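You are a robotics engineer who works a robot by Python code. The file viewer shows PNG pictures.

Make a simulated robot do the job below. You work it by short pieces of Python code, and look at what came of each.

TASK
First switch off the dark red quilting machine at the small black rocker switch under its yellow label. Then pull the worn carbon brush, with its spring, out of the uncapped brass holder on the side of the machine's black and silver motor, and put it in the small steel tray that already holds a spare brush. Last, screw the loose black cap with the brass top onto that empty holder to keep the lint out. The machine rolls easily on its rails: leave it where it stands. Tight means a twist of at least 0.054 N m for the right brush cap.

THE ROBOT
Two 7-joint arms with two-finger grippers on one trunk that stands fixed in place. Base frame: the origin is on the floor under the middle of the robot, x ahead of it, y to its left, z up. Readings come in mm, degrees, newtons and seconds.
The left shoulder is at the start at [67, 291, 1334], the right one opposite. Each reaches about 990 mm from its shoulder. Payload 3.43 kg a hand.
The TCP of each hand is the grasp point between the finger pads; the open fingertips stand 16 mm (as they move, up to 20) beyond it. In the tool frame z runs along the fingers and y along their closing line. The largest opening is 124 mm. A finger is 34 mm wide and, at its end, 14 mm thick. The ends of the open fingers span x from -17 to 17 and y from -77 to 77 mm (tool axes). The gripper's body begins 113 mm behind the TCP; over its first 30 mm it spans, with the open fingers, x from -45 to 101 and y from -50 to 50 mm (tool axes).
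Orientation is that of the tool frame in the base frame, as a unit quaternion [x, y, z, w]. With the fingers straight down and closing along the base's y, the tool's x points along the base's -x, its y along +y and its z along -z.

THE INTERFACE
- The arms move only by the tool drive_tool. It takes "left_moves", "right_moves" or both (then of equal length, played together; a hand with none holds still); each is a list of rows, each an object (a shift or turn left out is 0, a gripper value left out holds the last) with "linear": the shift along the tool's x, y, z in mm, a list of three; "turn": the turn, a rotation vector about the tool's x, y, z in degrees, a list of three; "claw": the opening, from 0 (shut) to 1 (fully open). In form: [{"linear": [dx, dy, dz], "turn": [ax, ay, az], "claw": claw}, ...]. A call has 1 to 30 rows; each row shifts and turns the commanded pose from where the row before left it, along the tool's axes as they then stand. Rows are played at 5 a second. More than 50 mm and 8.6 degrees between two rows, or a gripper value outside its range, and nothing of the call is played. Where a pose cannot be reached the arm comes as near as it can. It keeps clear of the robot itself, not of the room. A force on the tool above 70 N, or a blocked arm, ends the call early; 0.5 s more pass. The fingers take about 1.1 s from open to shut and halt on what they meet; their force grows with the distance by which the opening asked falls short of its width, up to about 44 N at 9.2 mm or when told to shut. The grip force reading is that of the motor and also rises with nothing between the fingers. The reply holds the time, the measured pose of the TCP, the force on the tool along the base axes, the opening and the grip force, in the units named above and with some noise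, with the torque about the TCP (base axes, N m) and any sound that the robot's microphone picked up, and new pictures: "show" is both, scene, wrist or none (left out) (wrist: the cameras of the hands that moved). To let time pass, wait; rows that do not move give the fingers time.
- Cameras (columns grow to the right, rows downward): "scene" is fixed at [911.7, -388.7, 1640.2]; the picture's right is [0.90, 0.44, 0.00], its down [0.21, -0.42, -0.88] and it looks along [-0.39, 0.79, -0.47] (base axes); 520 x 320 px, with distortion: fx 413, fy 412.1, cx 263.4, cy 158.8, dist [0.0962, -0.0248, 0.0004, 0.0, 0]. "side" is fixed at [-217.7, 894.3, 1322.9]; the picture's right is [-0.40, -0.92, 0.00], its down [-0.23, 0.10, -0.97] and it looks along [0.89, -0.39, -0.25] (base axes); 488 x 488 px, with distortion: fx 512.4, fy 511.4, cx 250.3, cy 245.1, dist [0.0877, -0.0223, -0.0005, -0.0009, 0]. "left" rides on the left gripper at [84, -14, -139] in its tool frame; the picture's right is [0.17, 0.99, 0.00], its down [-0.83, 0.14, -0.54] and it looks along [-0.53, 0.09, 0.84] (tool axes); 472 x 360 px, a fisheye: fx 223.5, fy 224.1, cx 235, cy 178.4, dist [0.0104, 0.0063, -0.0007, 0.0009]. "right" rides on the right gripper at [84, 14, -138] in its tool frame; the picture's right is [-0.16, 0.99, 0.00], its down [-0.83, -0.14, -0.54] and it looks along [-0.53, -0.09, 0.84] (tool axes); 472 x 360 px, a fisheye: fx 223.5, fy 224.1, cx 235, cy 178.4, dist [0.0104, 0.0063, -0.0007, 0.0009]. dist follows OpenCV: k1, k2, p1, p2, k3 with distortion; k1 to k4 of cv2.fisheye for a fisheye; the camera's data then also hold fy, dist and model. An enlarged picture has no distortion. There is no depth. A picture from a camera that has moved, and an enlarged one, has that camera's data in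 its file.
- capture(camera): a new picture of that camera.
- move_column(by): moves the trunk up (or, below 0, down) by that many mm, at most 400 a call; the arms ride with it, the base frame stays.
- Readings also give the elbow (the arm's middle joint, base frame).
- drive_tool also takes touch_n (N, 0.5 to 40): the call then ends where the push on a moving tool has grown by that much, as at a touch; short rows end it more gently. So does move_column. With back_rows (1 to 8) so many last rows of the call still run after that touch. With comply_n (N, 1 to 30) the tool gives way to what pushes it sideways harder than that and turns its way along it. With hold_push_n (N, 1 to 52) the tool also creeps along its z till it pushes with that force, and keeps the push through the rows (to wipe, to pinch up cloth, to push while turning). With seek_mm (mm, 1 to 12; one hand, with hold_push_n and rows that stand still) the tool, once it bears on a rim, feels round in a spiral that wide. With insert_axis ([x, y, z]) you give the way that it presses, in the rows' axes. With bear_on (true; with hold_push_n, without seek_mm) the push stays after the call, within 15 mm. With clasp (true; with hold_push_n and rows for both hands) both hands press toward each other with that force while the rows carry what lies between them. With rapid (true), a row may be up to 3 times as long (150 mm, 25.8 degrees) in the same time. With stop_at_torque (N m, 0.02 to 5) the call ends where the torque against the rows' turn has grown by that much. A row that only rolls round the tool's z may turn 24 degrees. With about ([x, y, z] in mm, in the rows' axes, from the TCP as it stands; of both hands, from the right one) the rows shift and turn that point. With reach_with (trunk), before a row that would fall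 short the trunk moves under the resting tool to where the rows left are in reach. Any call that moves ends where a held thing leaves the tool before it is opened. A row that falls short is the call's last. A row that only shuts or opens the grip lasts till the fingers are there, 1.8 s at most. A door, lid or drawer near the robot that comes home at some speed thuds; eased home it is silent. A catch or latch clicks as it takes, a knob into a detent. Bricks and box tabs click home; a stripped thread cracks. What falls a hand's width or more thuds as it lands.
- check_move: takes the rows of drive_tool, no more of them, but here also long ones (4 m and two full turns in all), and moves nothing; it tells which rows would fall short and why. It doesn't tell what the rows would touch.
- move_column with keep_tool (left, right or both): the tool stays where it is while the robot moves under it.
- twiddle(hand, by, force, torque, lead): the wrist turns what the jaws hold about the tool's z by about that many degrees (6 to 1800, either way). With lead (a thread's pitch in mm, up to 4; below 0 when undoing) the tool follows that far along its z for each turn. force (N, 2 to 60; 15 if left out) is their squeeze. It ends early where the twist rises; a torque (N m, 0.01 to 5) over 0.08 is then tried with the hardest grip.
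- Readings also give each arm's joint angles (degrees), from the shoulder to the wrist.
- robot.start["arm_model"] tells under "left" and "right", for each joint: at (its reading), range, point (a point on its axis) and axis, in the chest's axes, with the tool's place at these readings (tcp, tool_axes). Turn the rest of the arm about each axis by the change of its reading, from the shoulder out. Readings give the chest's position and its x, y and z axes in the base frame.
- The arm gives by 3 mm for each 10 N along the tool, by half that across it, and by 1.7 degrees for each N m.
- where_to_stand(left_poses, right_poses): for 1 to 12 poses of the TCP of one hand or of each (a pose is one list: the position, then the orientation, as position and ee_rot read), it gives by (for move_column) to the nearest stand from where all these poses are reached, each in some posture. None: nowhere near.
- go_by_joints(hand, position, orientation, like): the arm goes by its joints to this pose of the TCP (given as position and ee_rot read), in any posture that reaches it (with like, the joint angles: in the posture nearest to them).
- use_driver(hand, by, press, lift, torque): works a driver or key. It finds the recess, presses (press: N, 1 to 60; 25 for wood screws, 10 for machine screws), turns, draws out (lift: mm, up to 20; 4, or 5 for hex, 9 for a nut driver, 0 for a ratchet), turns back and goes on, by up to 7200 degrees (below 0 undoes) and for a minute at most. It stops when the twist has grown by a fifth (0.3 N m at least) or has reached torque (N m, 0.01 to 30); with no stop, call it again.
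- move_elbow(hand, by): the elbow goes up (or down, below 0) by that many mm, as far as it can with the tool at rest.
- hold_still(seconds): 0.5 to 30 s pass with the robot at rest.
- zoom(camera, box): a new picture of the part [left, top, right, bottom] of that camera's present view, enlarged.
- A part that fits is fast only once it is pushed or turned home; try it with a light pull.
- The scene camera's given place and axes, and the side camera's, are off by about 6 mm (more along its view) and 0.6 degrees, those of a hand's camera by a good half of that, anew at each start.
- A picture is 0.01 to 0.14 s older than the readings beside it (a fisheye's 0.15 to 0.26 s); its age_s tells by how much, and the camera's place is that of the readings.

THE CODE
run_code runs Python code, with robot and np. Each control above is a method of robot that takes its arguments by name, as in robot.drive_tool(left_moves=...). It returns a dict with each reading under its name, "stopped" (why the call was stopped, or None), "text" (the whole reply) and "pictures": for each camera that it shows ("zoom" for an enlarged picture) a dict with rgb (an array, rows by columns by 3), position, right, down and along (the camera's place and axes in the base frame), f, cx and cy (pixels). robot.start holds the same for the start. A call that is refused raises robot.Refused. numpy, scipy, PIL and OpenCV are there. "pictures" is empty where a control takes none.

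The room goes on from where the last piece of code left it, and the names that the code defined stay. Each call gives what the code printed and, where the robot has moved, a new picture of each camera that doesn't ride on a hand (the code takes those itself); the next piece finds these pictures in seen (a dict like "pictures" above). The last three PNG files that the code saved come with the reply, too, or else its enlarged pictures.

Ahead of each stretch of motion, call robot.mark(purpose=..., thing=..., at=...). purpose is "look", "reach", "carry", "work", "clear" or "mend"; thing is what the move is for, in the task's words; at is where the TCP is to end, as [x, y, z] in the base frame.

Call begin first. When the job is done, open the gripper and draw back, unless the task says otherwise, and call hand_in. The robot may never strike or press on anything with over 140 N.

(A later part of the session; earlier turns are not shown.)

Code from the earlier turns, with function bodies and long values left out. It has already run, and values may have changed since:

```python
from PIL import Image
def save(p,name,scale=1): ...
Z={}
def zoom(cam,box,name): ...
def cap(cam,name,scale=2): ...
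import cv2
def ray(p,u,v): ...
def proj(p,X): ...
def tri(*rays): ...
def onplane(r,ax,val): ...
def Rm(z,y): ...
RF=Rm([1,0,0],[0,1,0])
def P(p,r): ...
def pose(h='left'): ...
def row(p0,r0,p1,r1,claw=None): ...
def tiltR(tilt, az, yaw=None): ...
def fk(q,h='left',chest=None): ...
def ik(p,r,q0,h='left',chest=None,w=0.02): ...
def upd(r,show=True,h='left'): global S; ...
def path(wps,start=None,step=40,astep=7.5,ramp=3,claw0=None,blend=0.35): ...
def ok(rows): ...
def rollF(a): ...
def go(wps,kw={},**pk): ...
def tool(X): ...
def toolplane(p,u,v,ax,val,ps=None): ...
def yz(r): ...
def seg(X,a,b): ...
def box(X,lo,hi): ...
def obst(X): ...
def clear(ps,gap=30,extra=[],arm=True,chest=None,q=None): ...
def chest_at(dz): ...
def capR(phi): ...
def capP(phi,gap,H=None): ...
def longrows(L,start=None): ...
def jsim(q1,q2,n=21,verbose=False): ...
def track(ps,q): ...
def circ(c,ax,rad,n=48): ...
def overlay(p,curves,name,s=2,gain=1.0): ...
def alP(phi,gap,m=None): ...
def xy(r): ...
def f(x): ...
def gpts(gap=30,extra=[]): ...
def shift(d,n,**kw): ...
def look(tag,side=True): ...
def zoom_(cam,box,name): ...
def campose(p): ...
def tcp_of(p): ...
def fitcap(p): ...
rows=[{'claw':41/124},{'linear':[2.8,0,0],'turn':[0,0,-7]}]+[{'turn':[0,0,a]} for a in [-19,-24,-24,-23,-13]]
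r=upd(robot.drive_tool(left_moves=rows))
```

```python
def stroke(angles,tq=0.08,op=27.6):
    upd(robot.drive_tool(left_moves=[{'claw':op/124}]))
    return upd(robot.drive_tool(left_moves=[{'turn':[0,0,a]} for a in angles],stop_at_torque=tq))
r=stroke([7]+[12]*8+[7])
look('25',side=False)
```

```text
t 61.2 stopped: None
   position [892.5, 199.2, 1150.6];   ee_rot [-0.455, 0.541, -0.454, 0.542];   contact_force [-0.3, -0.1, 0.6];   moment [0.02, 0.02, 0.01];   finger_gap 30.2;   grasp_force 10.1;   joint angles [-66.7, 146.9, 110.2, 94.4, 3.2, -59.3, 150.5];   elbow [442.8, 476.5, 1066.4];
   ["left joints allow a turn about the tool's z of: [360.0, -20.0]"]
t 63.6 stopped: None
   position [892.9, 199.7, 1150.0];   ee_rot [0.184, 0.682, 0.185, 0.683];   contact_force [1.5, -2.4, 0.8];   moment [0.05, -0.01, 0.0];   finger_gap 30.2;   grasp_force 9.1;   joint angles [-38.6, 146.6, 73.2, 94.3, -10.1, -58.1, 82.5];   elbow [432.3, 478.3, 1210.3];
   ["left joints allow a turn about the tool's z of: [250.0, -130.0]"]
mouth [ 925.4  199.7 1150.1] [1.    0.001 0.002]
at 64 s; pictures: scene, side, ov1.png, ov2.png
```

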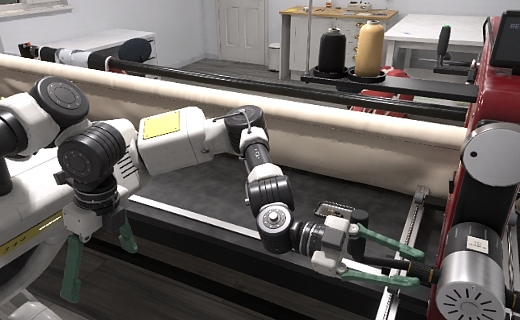

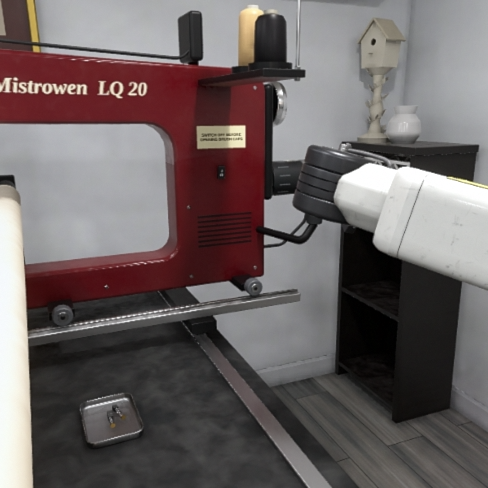

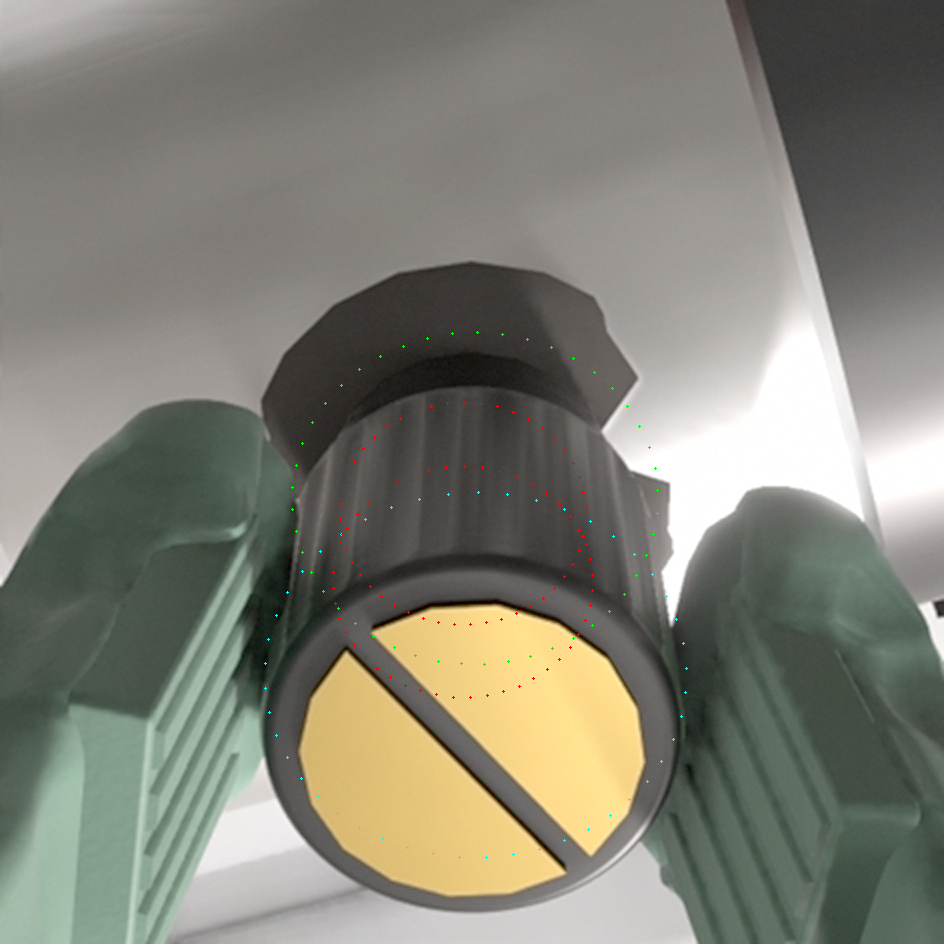

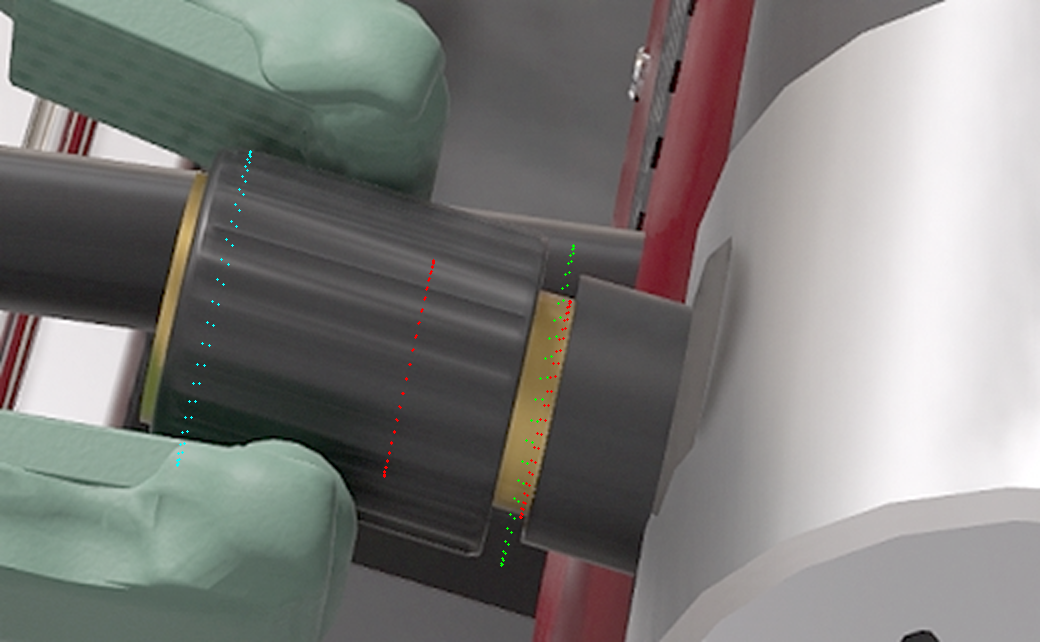

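```python
def back(angles=[-16,-24,-24,-24,-22]):
    rows=[{'claw':40/124}]+[{'turn':[0,0,a]} for a in angles]
    t=ok(rows); assert t=='every row is in reach',t
    return upd(robot.drive_tool(left_moves=rows))
back([-12,-22,-24,-24,-19,-9])
zoom('left',[190,105,280,195],'l26a')
r=stroke([6]+[9]*11+[5])
look('26',side=False)
```

```text
t 65.9 stopped: None
   position [892.8, 200.1, 1151.1];   ee_rot [-0.456, 0.541, -0.453, 0.542];   contact_force [-0.5, -0.2, -0.1];   moment [0.0, -0.02, -0.01];   finger_gap 39.3;   grasp_force 0.1;   joint angles [-60.5, 145.3, 101.9, 94.4, 0.0, -59.4, 160.2];   elbow [437.8, 483.6, 1101.1];
   ["left joints allow a turn about the tool's z of: [360.0, -20.0]"]
l26a (472, 472, 3) {'position': array([ 754. ,  112.9, 1150.3]), 'right': array([-0.0022,  0.0094, -1.    ]), 'down': array([-0.5436,  0.8393,  0.0091]), 'along': array([0.8393, 0.5436, 0.0033]), 'f': 1115.3, 'cx': 235.8, 'cy': 385.6, 'age_s': 0.23}
t 66.7 stopped: None
   position [892.7, 200.0, 1151.4];   ee_rot [-0.455, 0.541, -0.453, 0.543];   contact_force [0.5, -0.3, 1.2];   moment [0.01, -0.04, 0.01];   finger_gap 31.0;   grasp_force 10.3;   joint angles [-60.5, 145.3, 101.9, 94.4, 0.1, -59.3, 160.1];   elbow [437.8, 483.6, 1101.1];
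   ["left joints allow a turn about the tool's z of: [360.0, -20.0]"]
t 69.7 stopped: None
   position [891.7, 200.0, 1149.4];   ee_rot [0.183, 0.683, 0.188, 0.682];   contact_force [1.6, -1.0, 1.4];   moment [0.0, 0.01, -0.1];   finger_gap 30.4;   grasp_force 9.1;   joint angles [-38.7, 146.7, 73.1, 94.3, -10.4, -58.4, 82.6];   elbow [435.8, 474.5, 1212.4];
   ["left joints allow a turn about the tool's z of: [250.0, -130.0]"]
mouth [ 924.2  200.2 1149.4] [1.    0.007 0.   ]
at 70 s; pictures: scene, side, l26a.png, ov1.png, ov2.png
```

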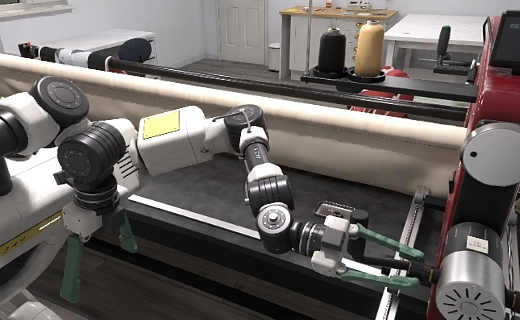

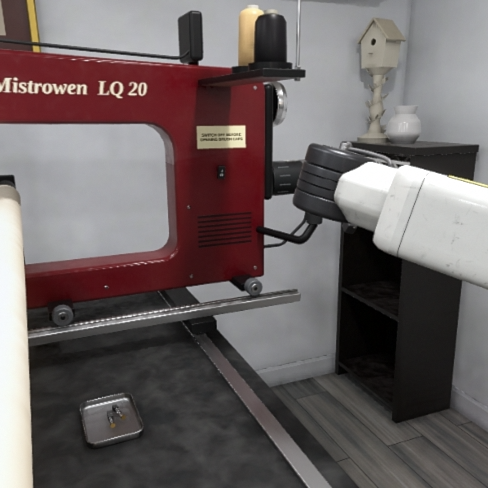

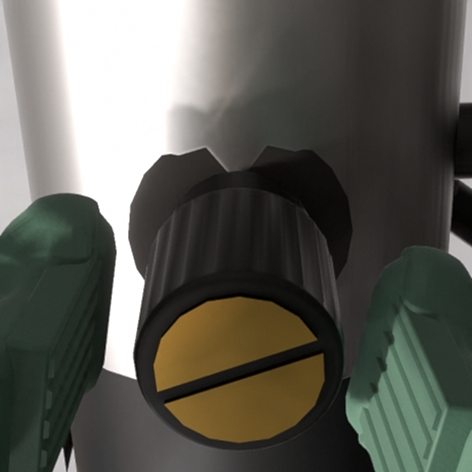

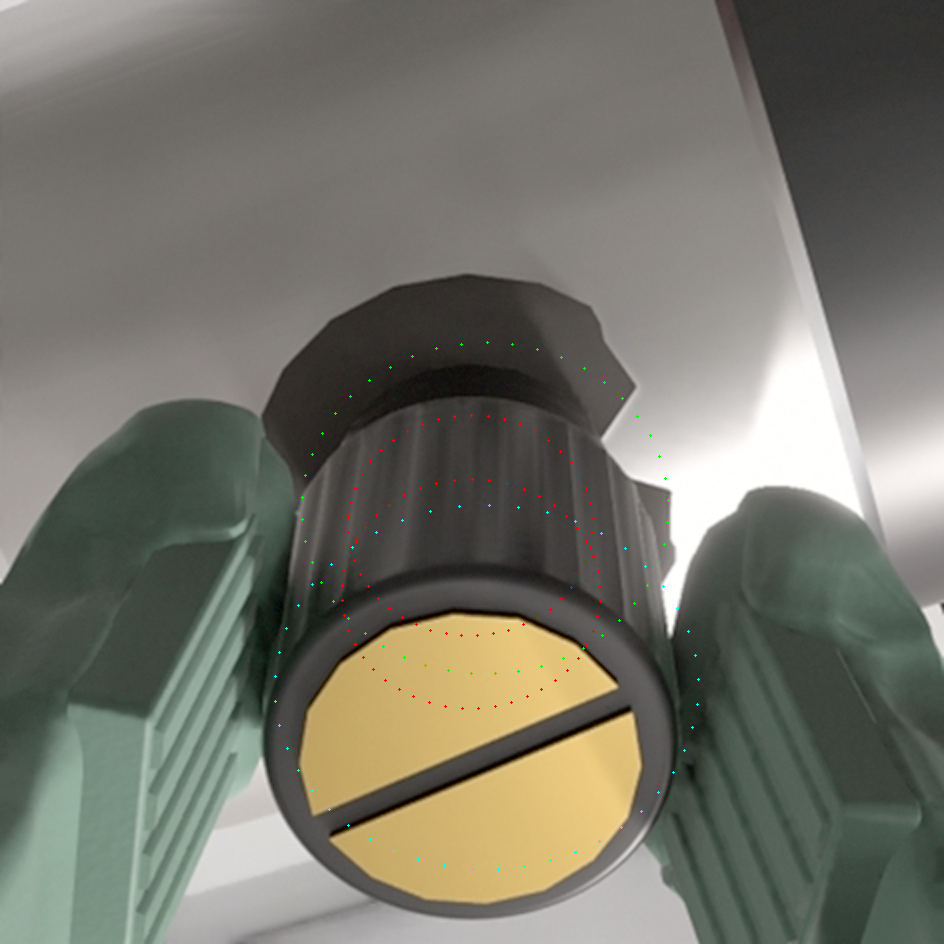

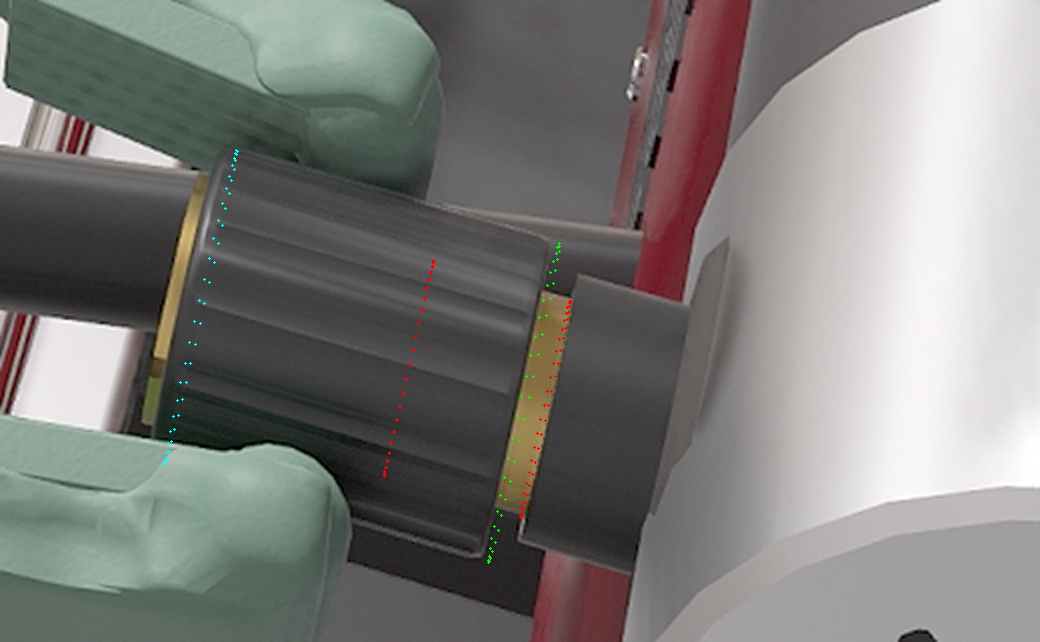

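```python
l=pose()[1].inv().apply([0,-1.2,0.3]).tolist()
rows=[{'claw':40/124},{'linear':l,'turn':[0,0,-8]}]+[{'turn':[0,0,a]} for a in [-20,-24,-24,-22,-12]]
assert ok(rows)=='every row is in reach'
upd(robot.drive_tool(left_moves=rows))
zoom('left',[190,105,280,195],'l27a')
r=stroke([5]+[6]*17+[3],tq=0.08)
look('27',side=False)
```

```text
t 72.2 stopped: None
   position [892.5, 198.9, 1149.9];   ee_rot [-0.454, 0.54, -0.453, 0.544];   contact_force [0.4, -0.2, 0.1];   moment [0.0, 0.0, -0.01];   finger_gap 39.8;   grasp_force 0.0;   joint angles [-65.7, 146.7, 108.5, 94.4, 3.4, -59.4, 151.6];   elbow [438.8, 477.5, 1074.5];
   ["left joints allow a turn about the tool's z of: [360.0, -20.0]"]
l27a (472, 472, 3) {'position': array([ 754.1,  113.6, 1149.8]), 'right': array([ 0.0017,  0.0103, -1.    ]), 'down': array([-0.5445,  0.8387,  0.0078]), 'along': array([0.8388, 0.5444, 0.007 ]), 'f': 1115.3, 'cx': 235.8, 'cy': 385.6, 'age_s': 0.227}
t 72.8 stopped: None
   position [893.1, 197.7, 1149.9];   ee_rot [-0.454, 0.541, -0.452, 0.544];   contact_force [0.8, -0.3, -0.8];   moment [-0.04, 0.05, 0.01];   finger_gap 30.7;   grasp_force 10.3;   joint angles [-65.7, 146.8, 108.5, 94.4, 3.2, -59.5, 151.6];   elbow [438.0, 475.1, 1073.0];
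   ["left joints allow a turn about the tool's z of: [360.0, -20.0]"]
t 76.9 stopped: None
   position [892.6, 199.6, 1149.6];   ee_rot [0.181, 0.684, 0.186, 0.681];   contact_force [1.1, 2.3, -0.3];   moment [-0.01, 0.03, 0.06];   finger_gap 30.7;   grasp_force 9.3;   joint angles [-39.0, 146.9, 73.9, 94.1, -11.0, -58.6, 82.8];   elbow [433.9, 473.7, 1210.9];
   ["left joints allow a turn about the tool's z of: [250.0, -130.0]"]
mouth [ 925.1  199.9 1149.5] [ 1.     0.008 -0.002]
at 77 s; pictures: scene, side, l27a.png, ov1.png, ov2.png
```

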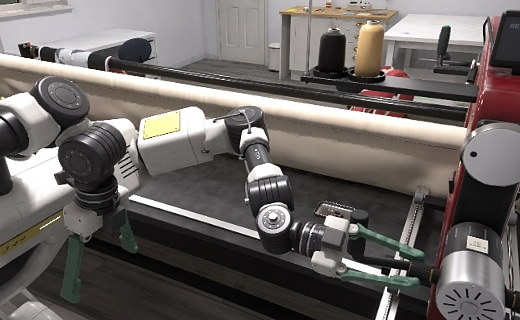

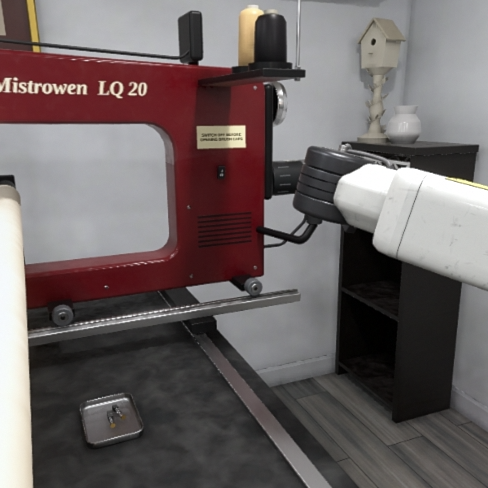

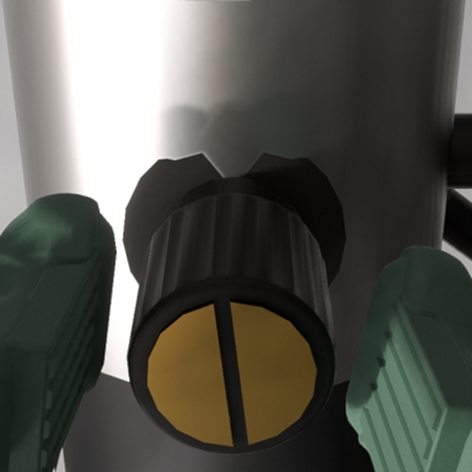

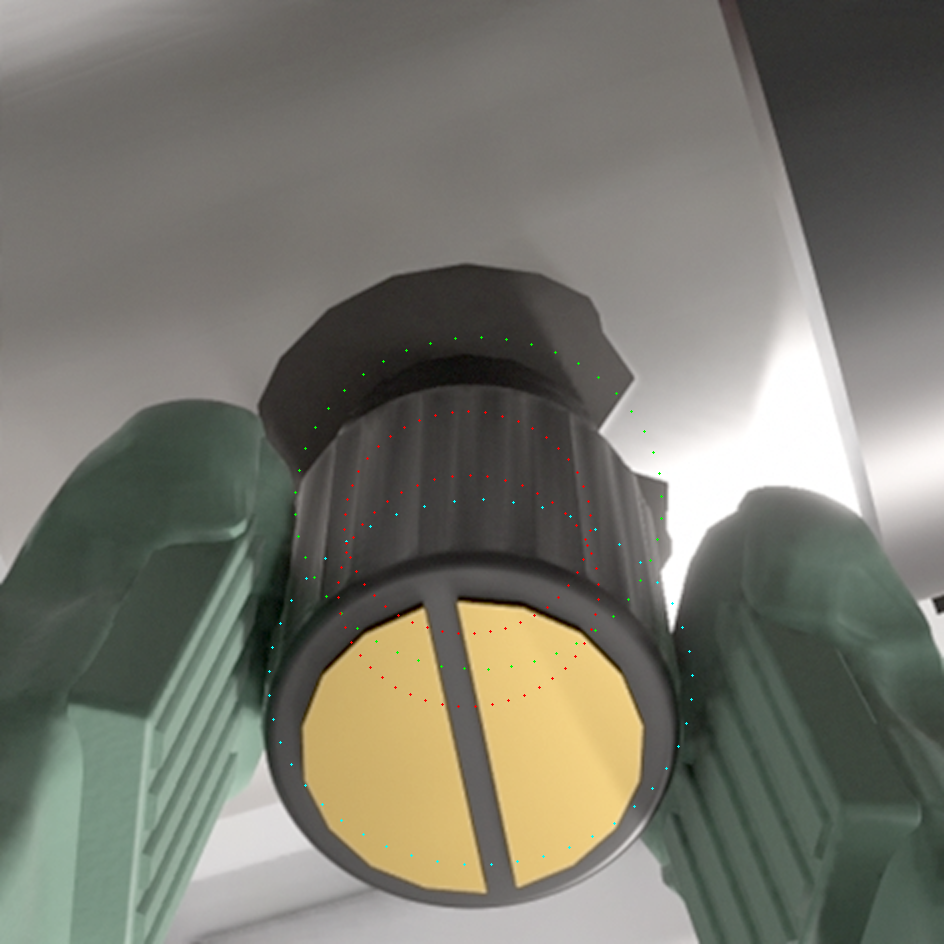

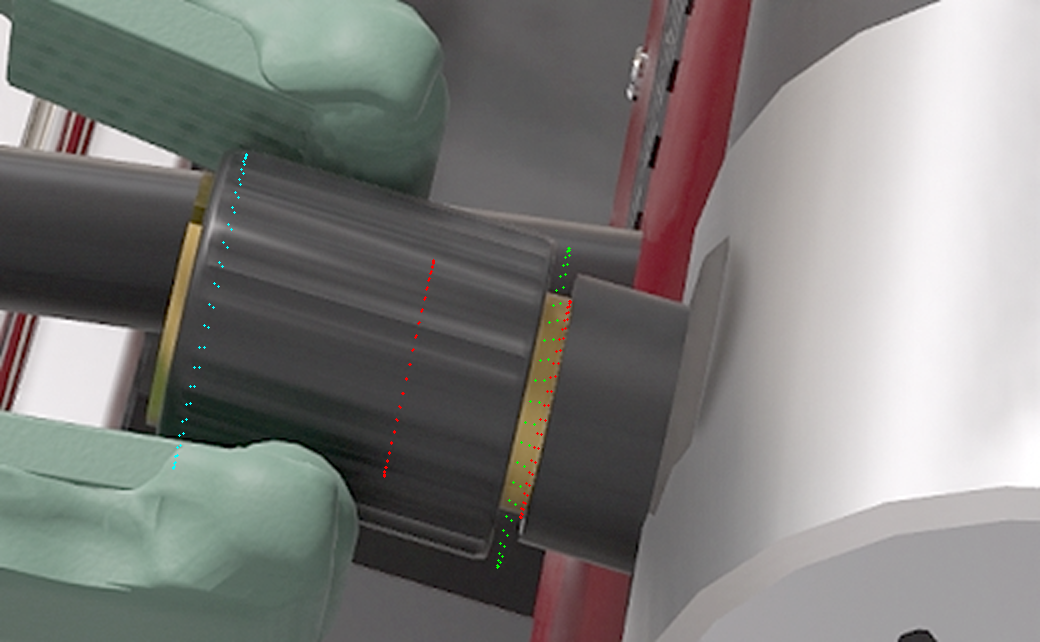

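```python
back([-12,-22,-24,-24,-19,-9])
zoom('left',[190,105,280,195],'l28a')
r=stroke([5]+[6]*17+[3],tq=0.08,op=27.2)
look('28',side=False)
```

```text
t 79.2 stopped: None
   position [891.8, 199.2, 1151.1];   ee_rot [-0.455, 0.54, -0.454, 0.543];   contact_force [-0.2, -0.6, 0.3];   moment [0.0, 0.01, 0.01];   finger_gap 39.7;   grasp_force 0.0;   joint angles [-61.1, 145.5, 102.3, 94.5, 1.2, -59.4, 158.8];   elbow [439.0, 482.0, 1094.6];
   ["left joints allow a turn about the tool's z of: [360.0, -20.0]"]
l28a (472, 472, 3) {'position': array([ 754.7,  113.4, 1148.8]), 'right': array([ 0.0038,  0.0075, -1.    ]), 'down': array([-0.5427,  0.8399,  0.0043]), 'along': array([0.8399, 0.5427, 0.0073]), 'f': 1115.3, 'cx': 235.8, 'cy': 385.6, 'age_s': 0.239}
t 79.8 stopped: None
   position [892.5, 200.1, 1150.1];   ee_rot [-0.455, 0.541, -0.453, 0.543];   contact_force [0.1, -0.8, 1.3];   moment [-0.02, 0.05, 0.02];   finger_gap 30.8;   grasp_force 13.4;   joint angles [-61.1, 145.6, 102.2, 94.4, 1.3, -59.4, 158.7];   elbow [437.8, 482.5, 1096.9];
   ["left joints allow a turn about the tool's z of: [360.0, -20.0]"]
t 84.6 stopped: None
   position [893.1, 198.8, 1150.5];   ee_rot [0.178, 0.684, 0.186, 0.682];   contact_force [2.6, 0.4, 2.3];   moment [0.0, -0.04, -0.04];   finger_gap 30.3;   grasp_force 12.7;   joint angles [-39.4, 146.7, 74.7, 94.2, -11.0, -58.6, 82.4];   elbow [438.0, 475.6, 1209.1];
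   ["left joints allow a turn about the tool's z of: [250.0, -130.0]"]
mouth [ 925.6  199.2 1150.5] [1.    0.012 0.   ]
at 85 s; pictures: scene, side, l28a.png, ov1.png, ov2.png
```

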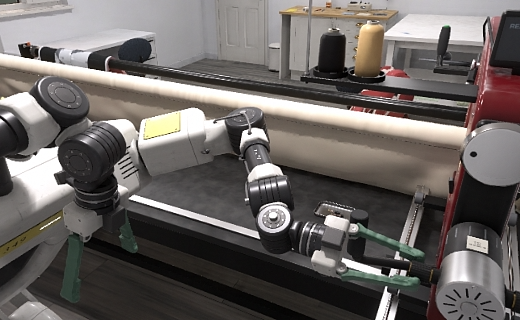

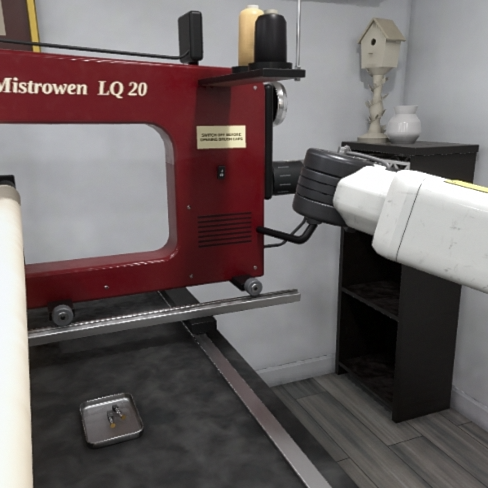

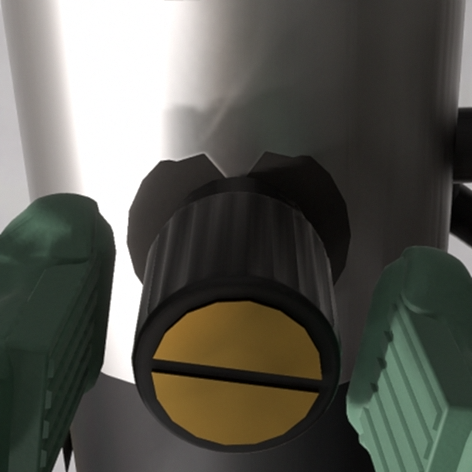

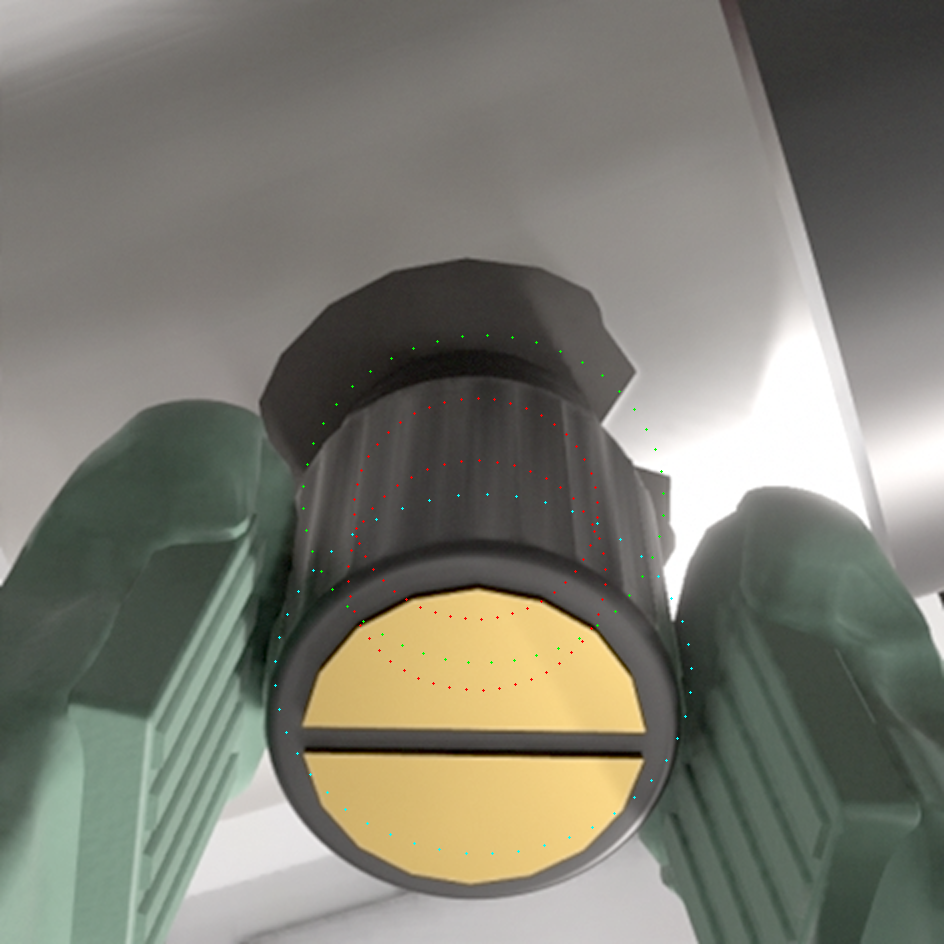

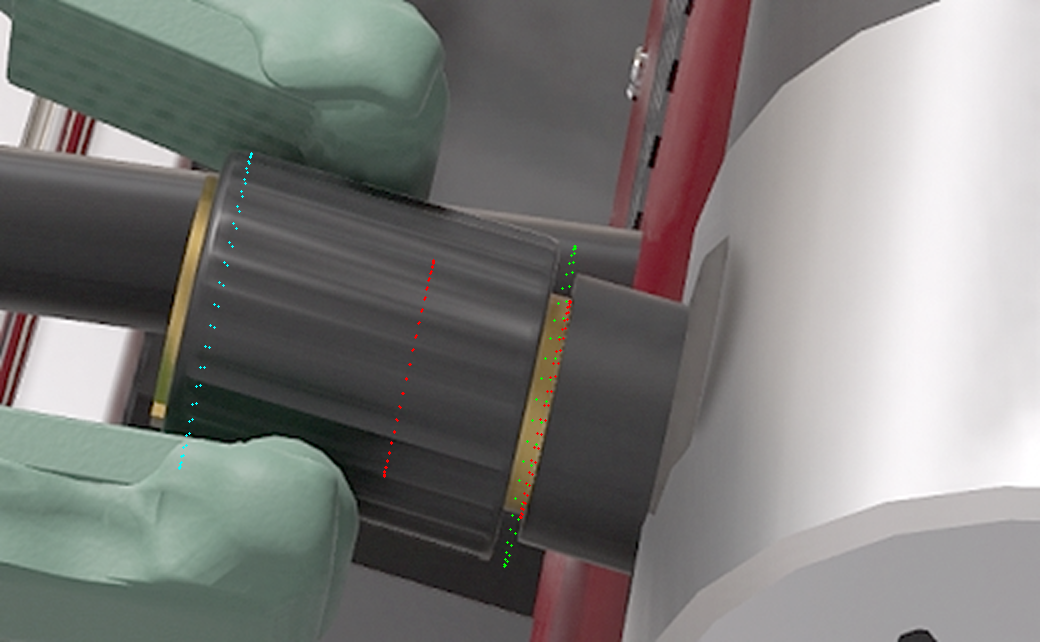

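```python
p=zoom_('scene',[490,283,520,310],'oc');overlay(p,[],'ov1',gain=1.8)
print({k:v for k,v in p.items() if k!='rgb'})
print(r['text'])
```

```text
{'position': array([ 911.7, -388.7, 1640.2]), 'right': array([0.8958, 0.4445, 0.    ]), 'down': array([ 0.2071, -0.4173, -0.8849]), 'along': array([-0.3933,  0.7927, -0.4658]), 'f': 5013.7, 'cx': -2569.4, 'cy': -1454.8, 'age_s': 0.066}
time_s: 84.6
left_position: [893.1, 198.8, 1150.5]
left_ee_rot: [0.178, 0.684, 0.186, 0.682]
left_contact_force: [2.6, 0.4, 2.3]
left_moment: [0.0, -0.04, -0.04]
left_finger_gap: 30.3
left_grasp_force: 12.7
left_joint angles: [-39.4, 146.7, 74.7, 94.2, -11.0, -58.6, 82.4]
left_elbow: [438.0, 475.6, 1209.1]
right_position: [383.8, 7.6, 1110.8]
right_ee_rot: [0.0, 0.997, -0.001, -0.078]
right_contact_force: [-0.6, 0.0, 0.4]
right_moment: [-0.02, 0.01, -0.04]
right_finger_gap: 124.1
right_grasp_force: 0.0
right_joint angles: [169.8, 3.5, -86.1, 101.1, -84.0, 52.4, -167.4]
right_elbow: [384.4, -284.2, 1402.6]
left joints allow a turn about the tool's z of: [250.0, -130.0]
trunk travel left (down, up): [-284.0, 307.0]
chest position: [89.7, -0.5, 1146.0]
chest axes: [[0.8051, -0.0002, -0.5932], [0.0, 1.0, -0.0003], [0.5932, 0.0002, 0.8051]]
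at 85 s; pictures: ov1.png
```

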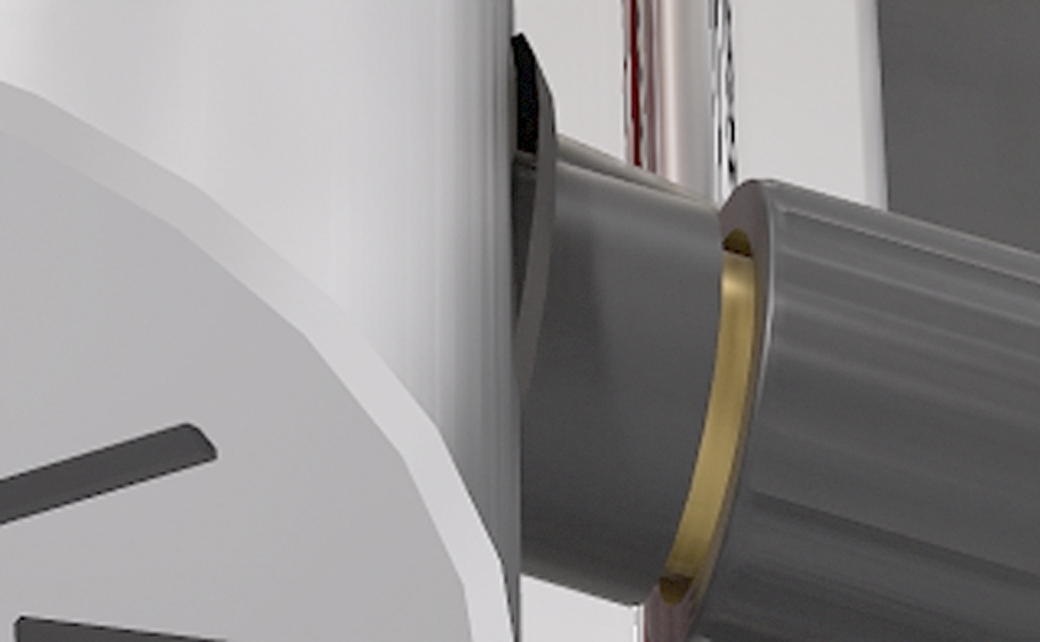

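```python
back([-12,-22,-24,-22,-10])
zoom('left',[190,105,280,195],'l29a')
r=stroke([4]*22+[2],tq=0.08,op=27.0)
print('roll',(RF.inv()*pose()[1]).as_rotvec(degrees=True))
look('29',side=False)
```

```text
t 86.7 stopped: None
   position [892.8, 199.0, 1150.2];   ee_rot [-0.356, 0.612, -0.352, 0.612];   contact_force [0.7, -0.2, 0.5];   moment [0.0, -0.04, 0.01];   finger_gap 39.6;   grasp_force 0.0;   joint angles [-61.7, 145.7, 103.3, 94.3, 0.8, -59.4, 138.4];   elbow [440.7, 483.3, 1097.0];
   ["left joints allow a turn about the tool's z of: [340.0, -40.0]"]
l29a (472, 472, 3) {'position': array([ 753.3,  118.7, 1121. ]), 'right': array([-0.0033,  0.3482, -0.9375]), 'down': array([-0.542 ,  0.7872,  0.2944]), 'along': array([0.8404, 0.5091, 0.1861]), 'f': 1115.3, 'cx': 235.8, 'cy': 385.6, 'age_s': 0.229}
t 87.5 stopped: None
   position [893.2, 200.0, 1148.5];   ee_rot [-0.356, 0.612, -0.352, 0.612];   contact_force [0.3, 0.1, 0.3];   moment [-0.04, 0.0, 0.03];   finger_gap 30.8;   grasp_force 13.6;   joint angles [-61.7, 145.7, 103.3, 94.3, 0.9, -59.5, 138.3];   elbow [440.7, 483.3, 1097.0];
   ["left joints allow a turn about the tool's z of: [340.0, -40.0]"]
t 88.5 stopped: stopped in row 3 (left hand): the torque grew by the amount asked; the commanded pose is now the measured one
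   position [893.3, 199.8, 1148.4];   ee_rot [-0.33, 0.625, -0.324, 0.629];   contact_force [0.4, 0.3, -0.6];   moment [0.08, 0.02, 0.01];   finger_gap 30.8;   grasp_force 13.3;   joint angles [-58.8, 145.3, 99.1, 94.3, 0.3, -59.7, 137.4];   elbow [439.4, 483.5, 1113.4];
   ["left joints allow a turn about the tool's z of: [340.0, -40.0]", 'stopped in row 3 (left hand): the torque grew by the amount asked; the commanded pose is now the measured one']
roll [ -0.50537974  -0.33691982 -55.08639117]
mouth [ 925.8  200.1 1148.4] [1.    0.01  0.001]
at 88 s; pictures: scene, side, l29a.png, ov1.png, ov2.png
```

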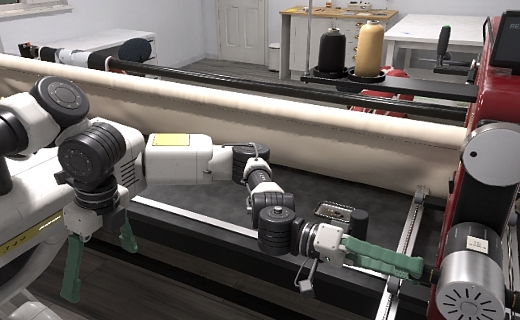

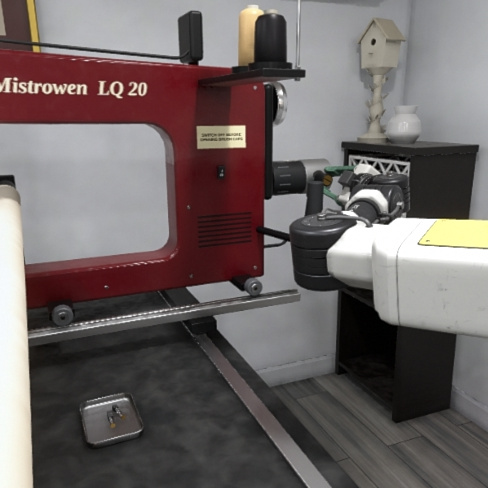

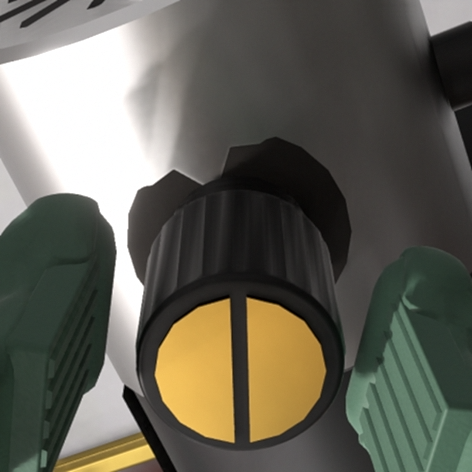

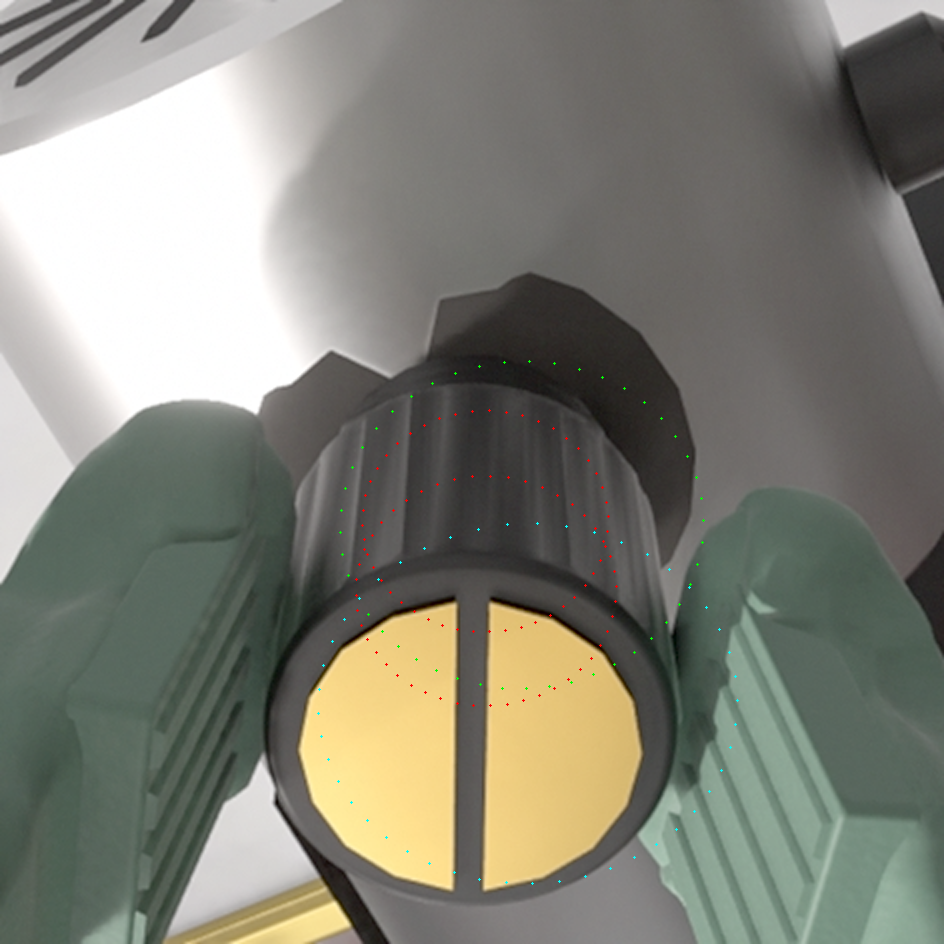

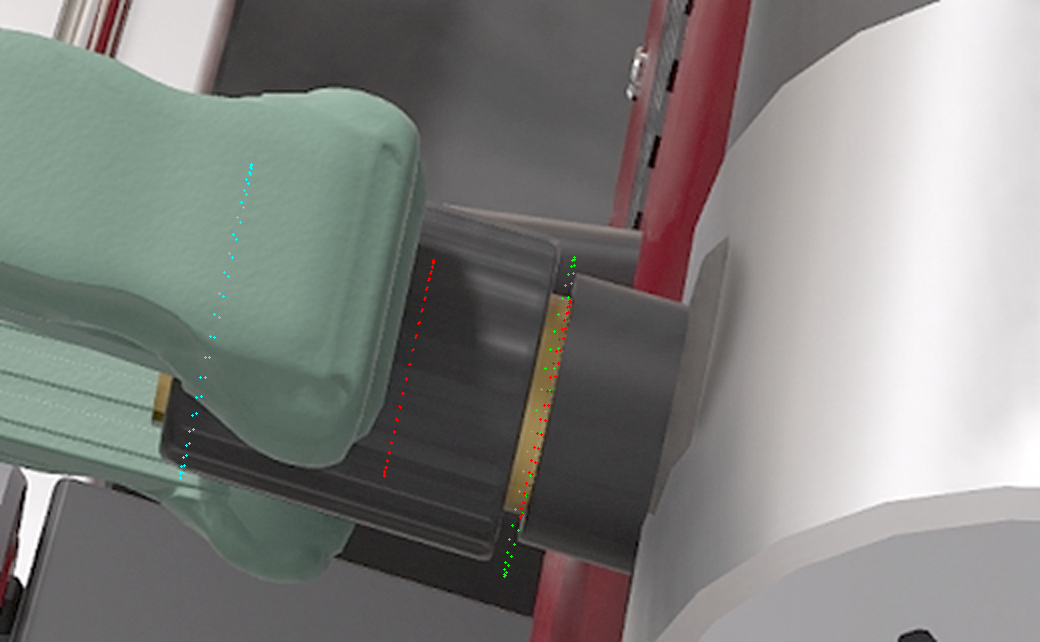

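```python
def meanM(n=4):
    L=[]
    for i in range(n):
        r=upd(robot.hold_still(seconds=0.5),show=False);L.append(r['left_moment'])
    L=np.array(L);print('Mx',L[:,0],'mean',L.mean(0).round(3),'F',r['left_mean force'],'roll',(RF.inv()*pose()[1]).as_rotvec(degrees=True)[2].round(1));return L.mean(0)
def slot(p):
    im=p['rgb'].astype(int);mask=((im[...,0]-im[...,2])>35)&(im[...,0]>70)&(im[...,0]>im[...,1]);mask[:255]=False;mask[:,:130]=False
    pts=np.argwhere(mask)[:,::-1].astype(np.float32);h=cv2.convexHull(pts)[:,0]
    m2=np.zeros(mask.shape,np.uint8);cv2.fillConvexPoly(m2,h.astype(np.int32),1);m2=cv2.erode(m2,np.ones((11,11),np.uint8))
    q=np.argwhere((m2>0)&~mask)[:,::-1]
    X=[]
    for u,v in q:
        o,d=ray(p,u,v);X.append(o+d*(891-o[0])/d[0])
    X=np.array(X)[:,1:];X-=X.mean(0);w,V=np.linalg.eigh(X.T@X);return round(float(np.degrees(np.arctan2(V[1,1],V[0,1]))%180),1)
meanM(3)
zoom_('left',[190,105,280,195],'l30')
for n in ['l20','l22','l24','l26a','l27a','l28a','l28','l29a','l29','l30']: print(n,slot(Z[n]))
```

```text
Mx [0.08 0.05 0.05] mean [0.06  0.023 0.023] F [0.12, -0.38, -0.01] roll -55.3
l20 30.5
l22 142.3
l24 140.4
l26a 69.7
l27a 174.3
l28a 98.8
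l28 21.7
l29a 55.0
l29 55.9
l30 55.8
at 90 s; pictures: scene, side, 315_zoom.png
```

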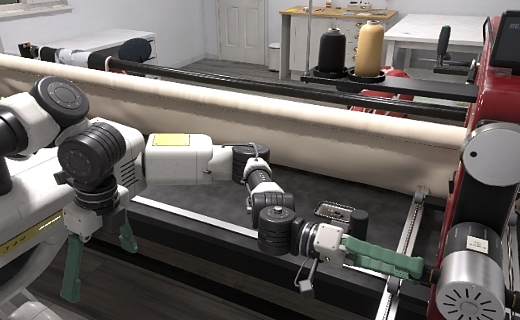

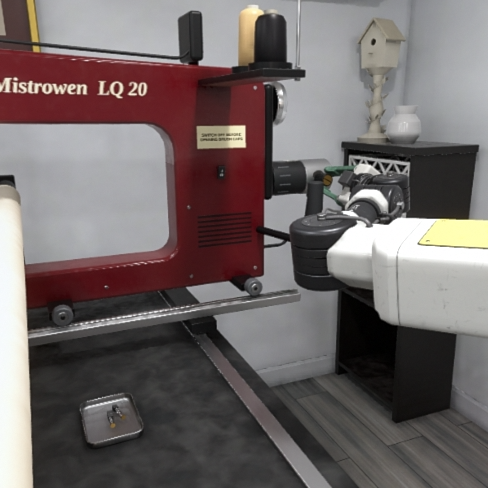

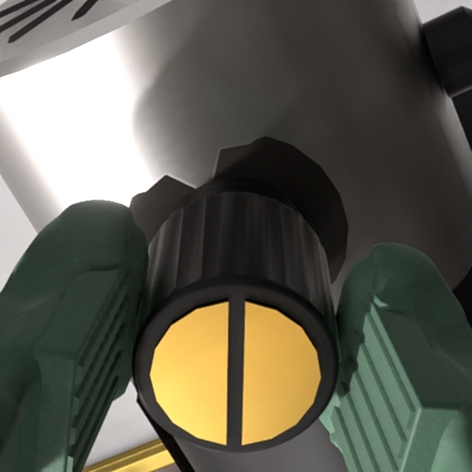

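```python
def slot(p):
    im=p['rgb'].astype(int);mask=((im[...,0]-im[...,2])>35)&(im[...,0]>70)&(im[...,0]>im[...,1])
    vv,uu=np.mgrid[:472,:472];mask&=((uu-237)**2+(vv-365)**2<100**2)
    pts=np.argwhere(mask)[:,::-1].astype(np.float32);h=cv2.convexHull(pts)[:,0]
    m2=np.zeros(mask.shape,np.uint8);cv2.fillConvexPoly(m2,h.astype(np.int32),1);m2=cv2.erode(m2,np.ones((11,11),np.uint8))
    q=np.argwhere((m2>0)&~mask)[:,::-1]
    X=[]
    for u,v in q:
        o,d=ray(p,u,v);X.append(o+d*(891-o[0])/d[0])
    X=np.array(X)[:,1:];X-=X.mean(0);w,V=np.linalg.eigh(X.T@X);return round(float(np.degrees(np.arctan2(V[1,1],V[0,1]))%180),1)
for n in ['l20','l28a','l28','l29a','l29','l30']: print(n,slot(Z[n]))
```

```text
l20 30.5
l28a 98.8
l28 21.7
l29a 18.9
l29 26.2
l30 26.2
at 90 s; pictures: none, as the robot has not moved
```

```python
r=upd(robot.drive_tool(left_moves=[{'turn':[0,0,a]} for a in [2,2,1]]))
meanM(3)
print(slot(zoom_('left',[190,105,280,195],'l31')))
```

```text
t 91.1 stopped: None
   position [893.3, 199.9, 1148.5];   ee_rot [-0.303, 0.638, -0.299, 0.641];   contact_force [-0.2, 0.6, -0.1];   moment [-0.14, -0.04, 0.01];   finger_gap 30.8;   grasp_force 13.6;   joint angles [-53.9, 144.9, 92.9, 94.3, -2.7, -59.6, 140.4];   elbow [434.7, 485.4, 1135.0];
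   ["left joints allow a turn about the tool's z of: [330.0, -50.0]"]
Mx [-0.11 -0.12 -0.1 ] mean [-0.11  -0.023 -0.007] F [-0.06, -0.12, 0.23] roll -50.4
29.7
at 93 s; pictures: scene, side, 321_zoom.png
```

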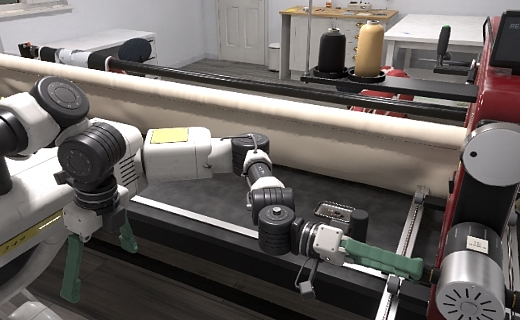

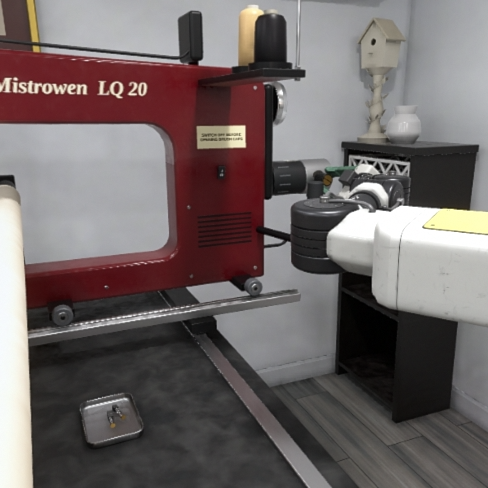

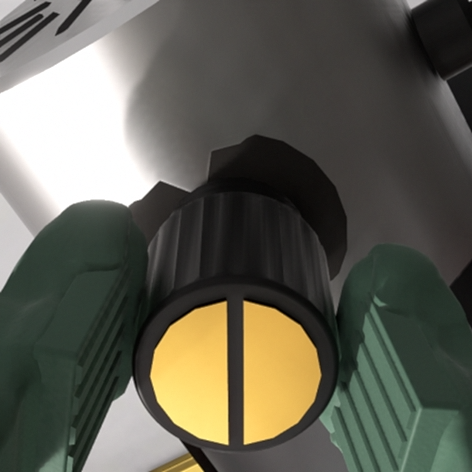

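```python
p0,r0=pose()
for tgt,rr in [([780,200,1150],r0),([780,200,1150],rollF(-30)),([800,200,1150],rollF(-30))]:
    rows,ps=path([(tgt,rr,0.6)],claw0=0.4,step=30)
    rows=[{'claw':0.4}]+rows
    t=ok(rows);print(t,clear(ps,75)[0])
    if t=='every row is in reach': break
assert t=='every row is in reach'
robot.mark(purpose='clear',thing='black cap with the brass top',at=tgt)
r=upd(robot.drive_tool(left_moves=rows))
zoom('scene',[400,252,460,289],'c_end')
zoom('scene',[430,160,490,200],'c_end_sw')
zoom('side',[70,378,155,463],'s_end_tray')
```

```text
every row is in reach {'handle': (24, 0), 'body': (82, 0), 'motor': (37, 0), 'arm_handle': (58, 0)}
t 95.1 stopped: None
   position [779.6, 199.0, 1152.5];   ee_rot [-0.304, 0.638, -0.299, 0.642];   contact_force [-0.3, -0.9, 1.2];   moment [-0.03, 0.02, -0.03];   finger_gap 73.0;   grasp_force 0.0;   joint angles [-57.0, 137.3, 98.2, 117.4, -8.3, -75.0, 142.3];   elbow [409.5, 527.1, 1122.7];
   ["left joints allow a turn about the tool's z of: [360.0, -60.0]"]
c_end (321, 520, 3) {'position': array([ 911.7, -388.7, 1640.2]), 'right': array([0.8958, 0.4445, 0.    ]), 'down': array([ 0.2071, -0.4173, -0.8849]), 'along': array([-0.3933,  0.7927, -0.4658]), 'f': 3593.6, 'cx': -1159.0, 'cy': -793.8, 'age_s': 0.113}
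c_end_sw (321, 520, 3) {'position': array([ 911.7, -388.7, 1640.2]), 'right': array([0.8958, 0.4445, 0.    ]), 'down': array([ 0.2071, -0.4173, -0.8849]), 'along': array([-0.3933,  0.7927, -0.4658]), 'f': 3352.6, 'cx': -1302.7, 'cy': -9.2, 'age_s': 0.113}
s_end_tray (488, 488, 3) {'position': array([-217.7,  894.3, 1322.9]), 'right': array([-0.4003, -0.9164,  0.    ]), 'down': array([-0.2315,  0.1011, -0.9676]), 'along': array([ 0.8867, -0.3873, -0.2526]), 'f': 2984.3, 'cx': 1033.1, 'cy': -763.1, 'age_s': 0.122}
at 95 s; pictures: scene, side, c_end.png, c_end_sw.png, s_end_tray.png
```

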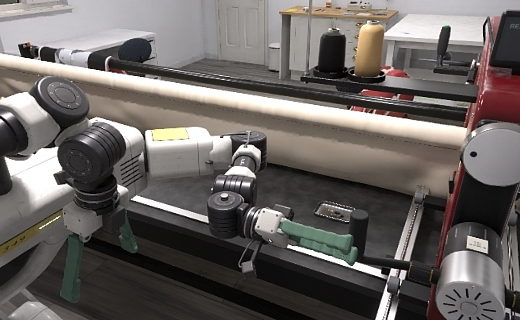

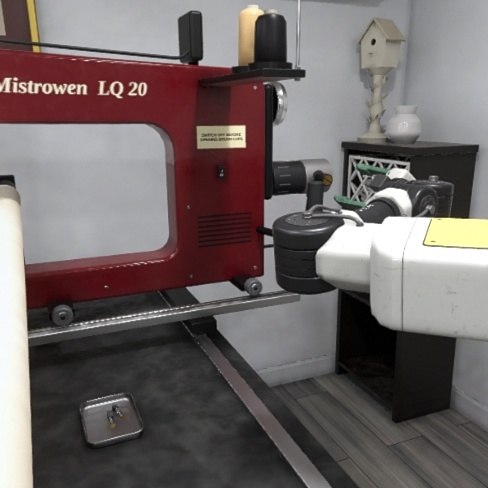

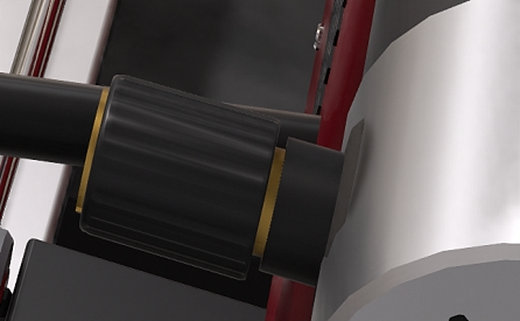

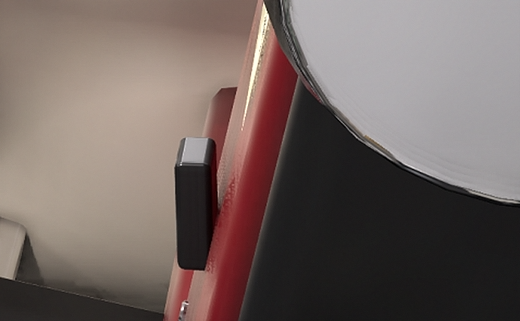

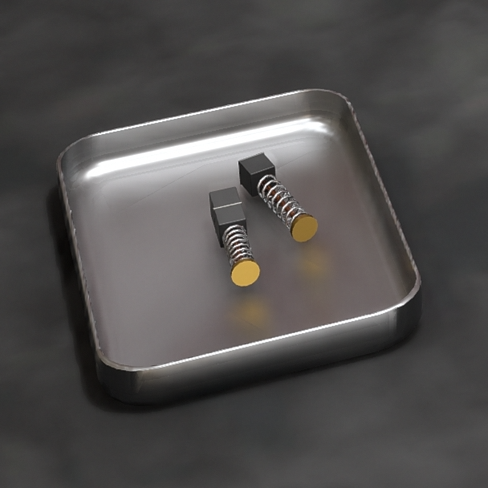

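```python
p=zoom_('side',[303,158,348,203],'s_end')
Image.fromarray(np.hstack([Z['s20']['rgb'],p['rgb']])).save('cmp.png')
```

```text
at 95 s; pictures: cmp.png
```

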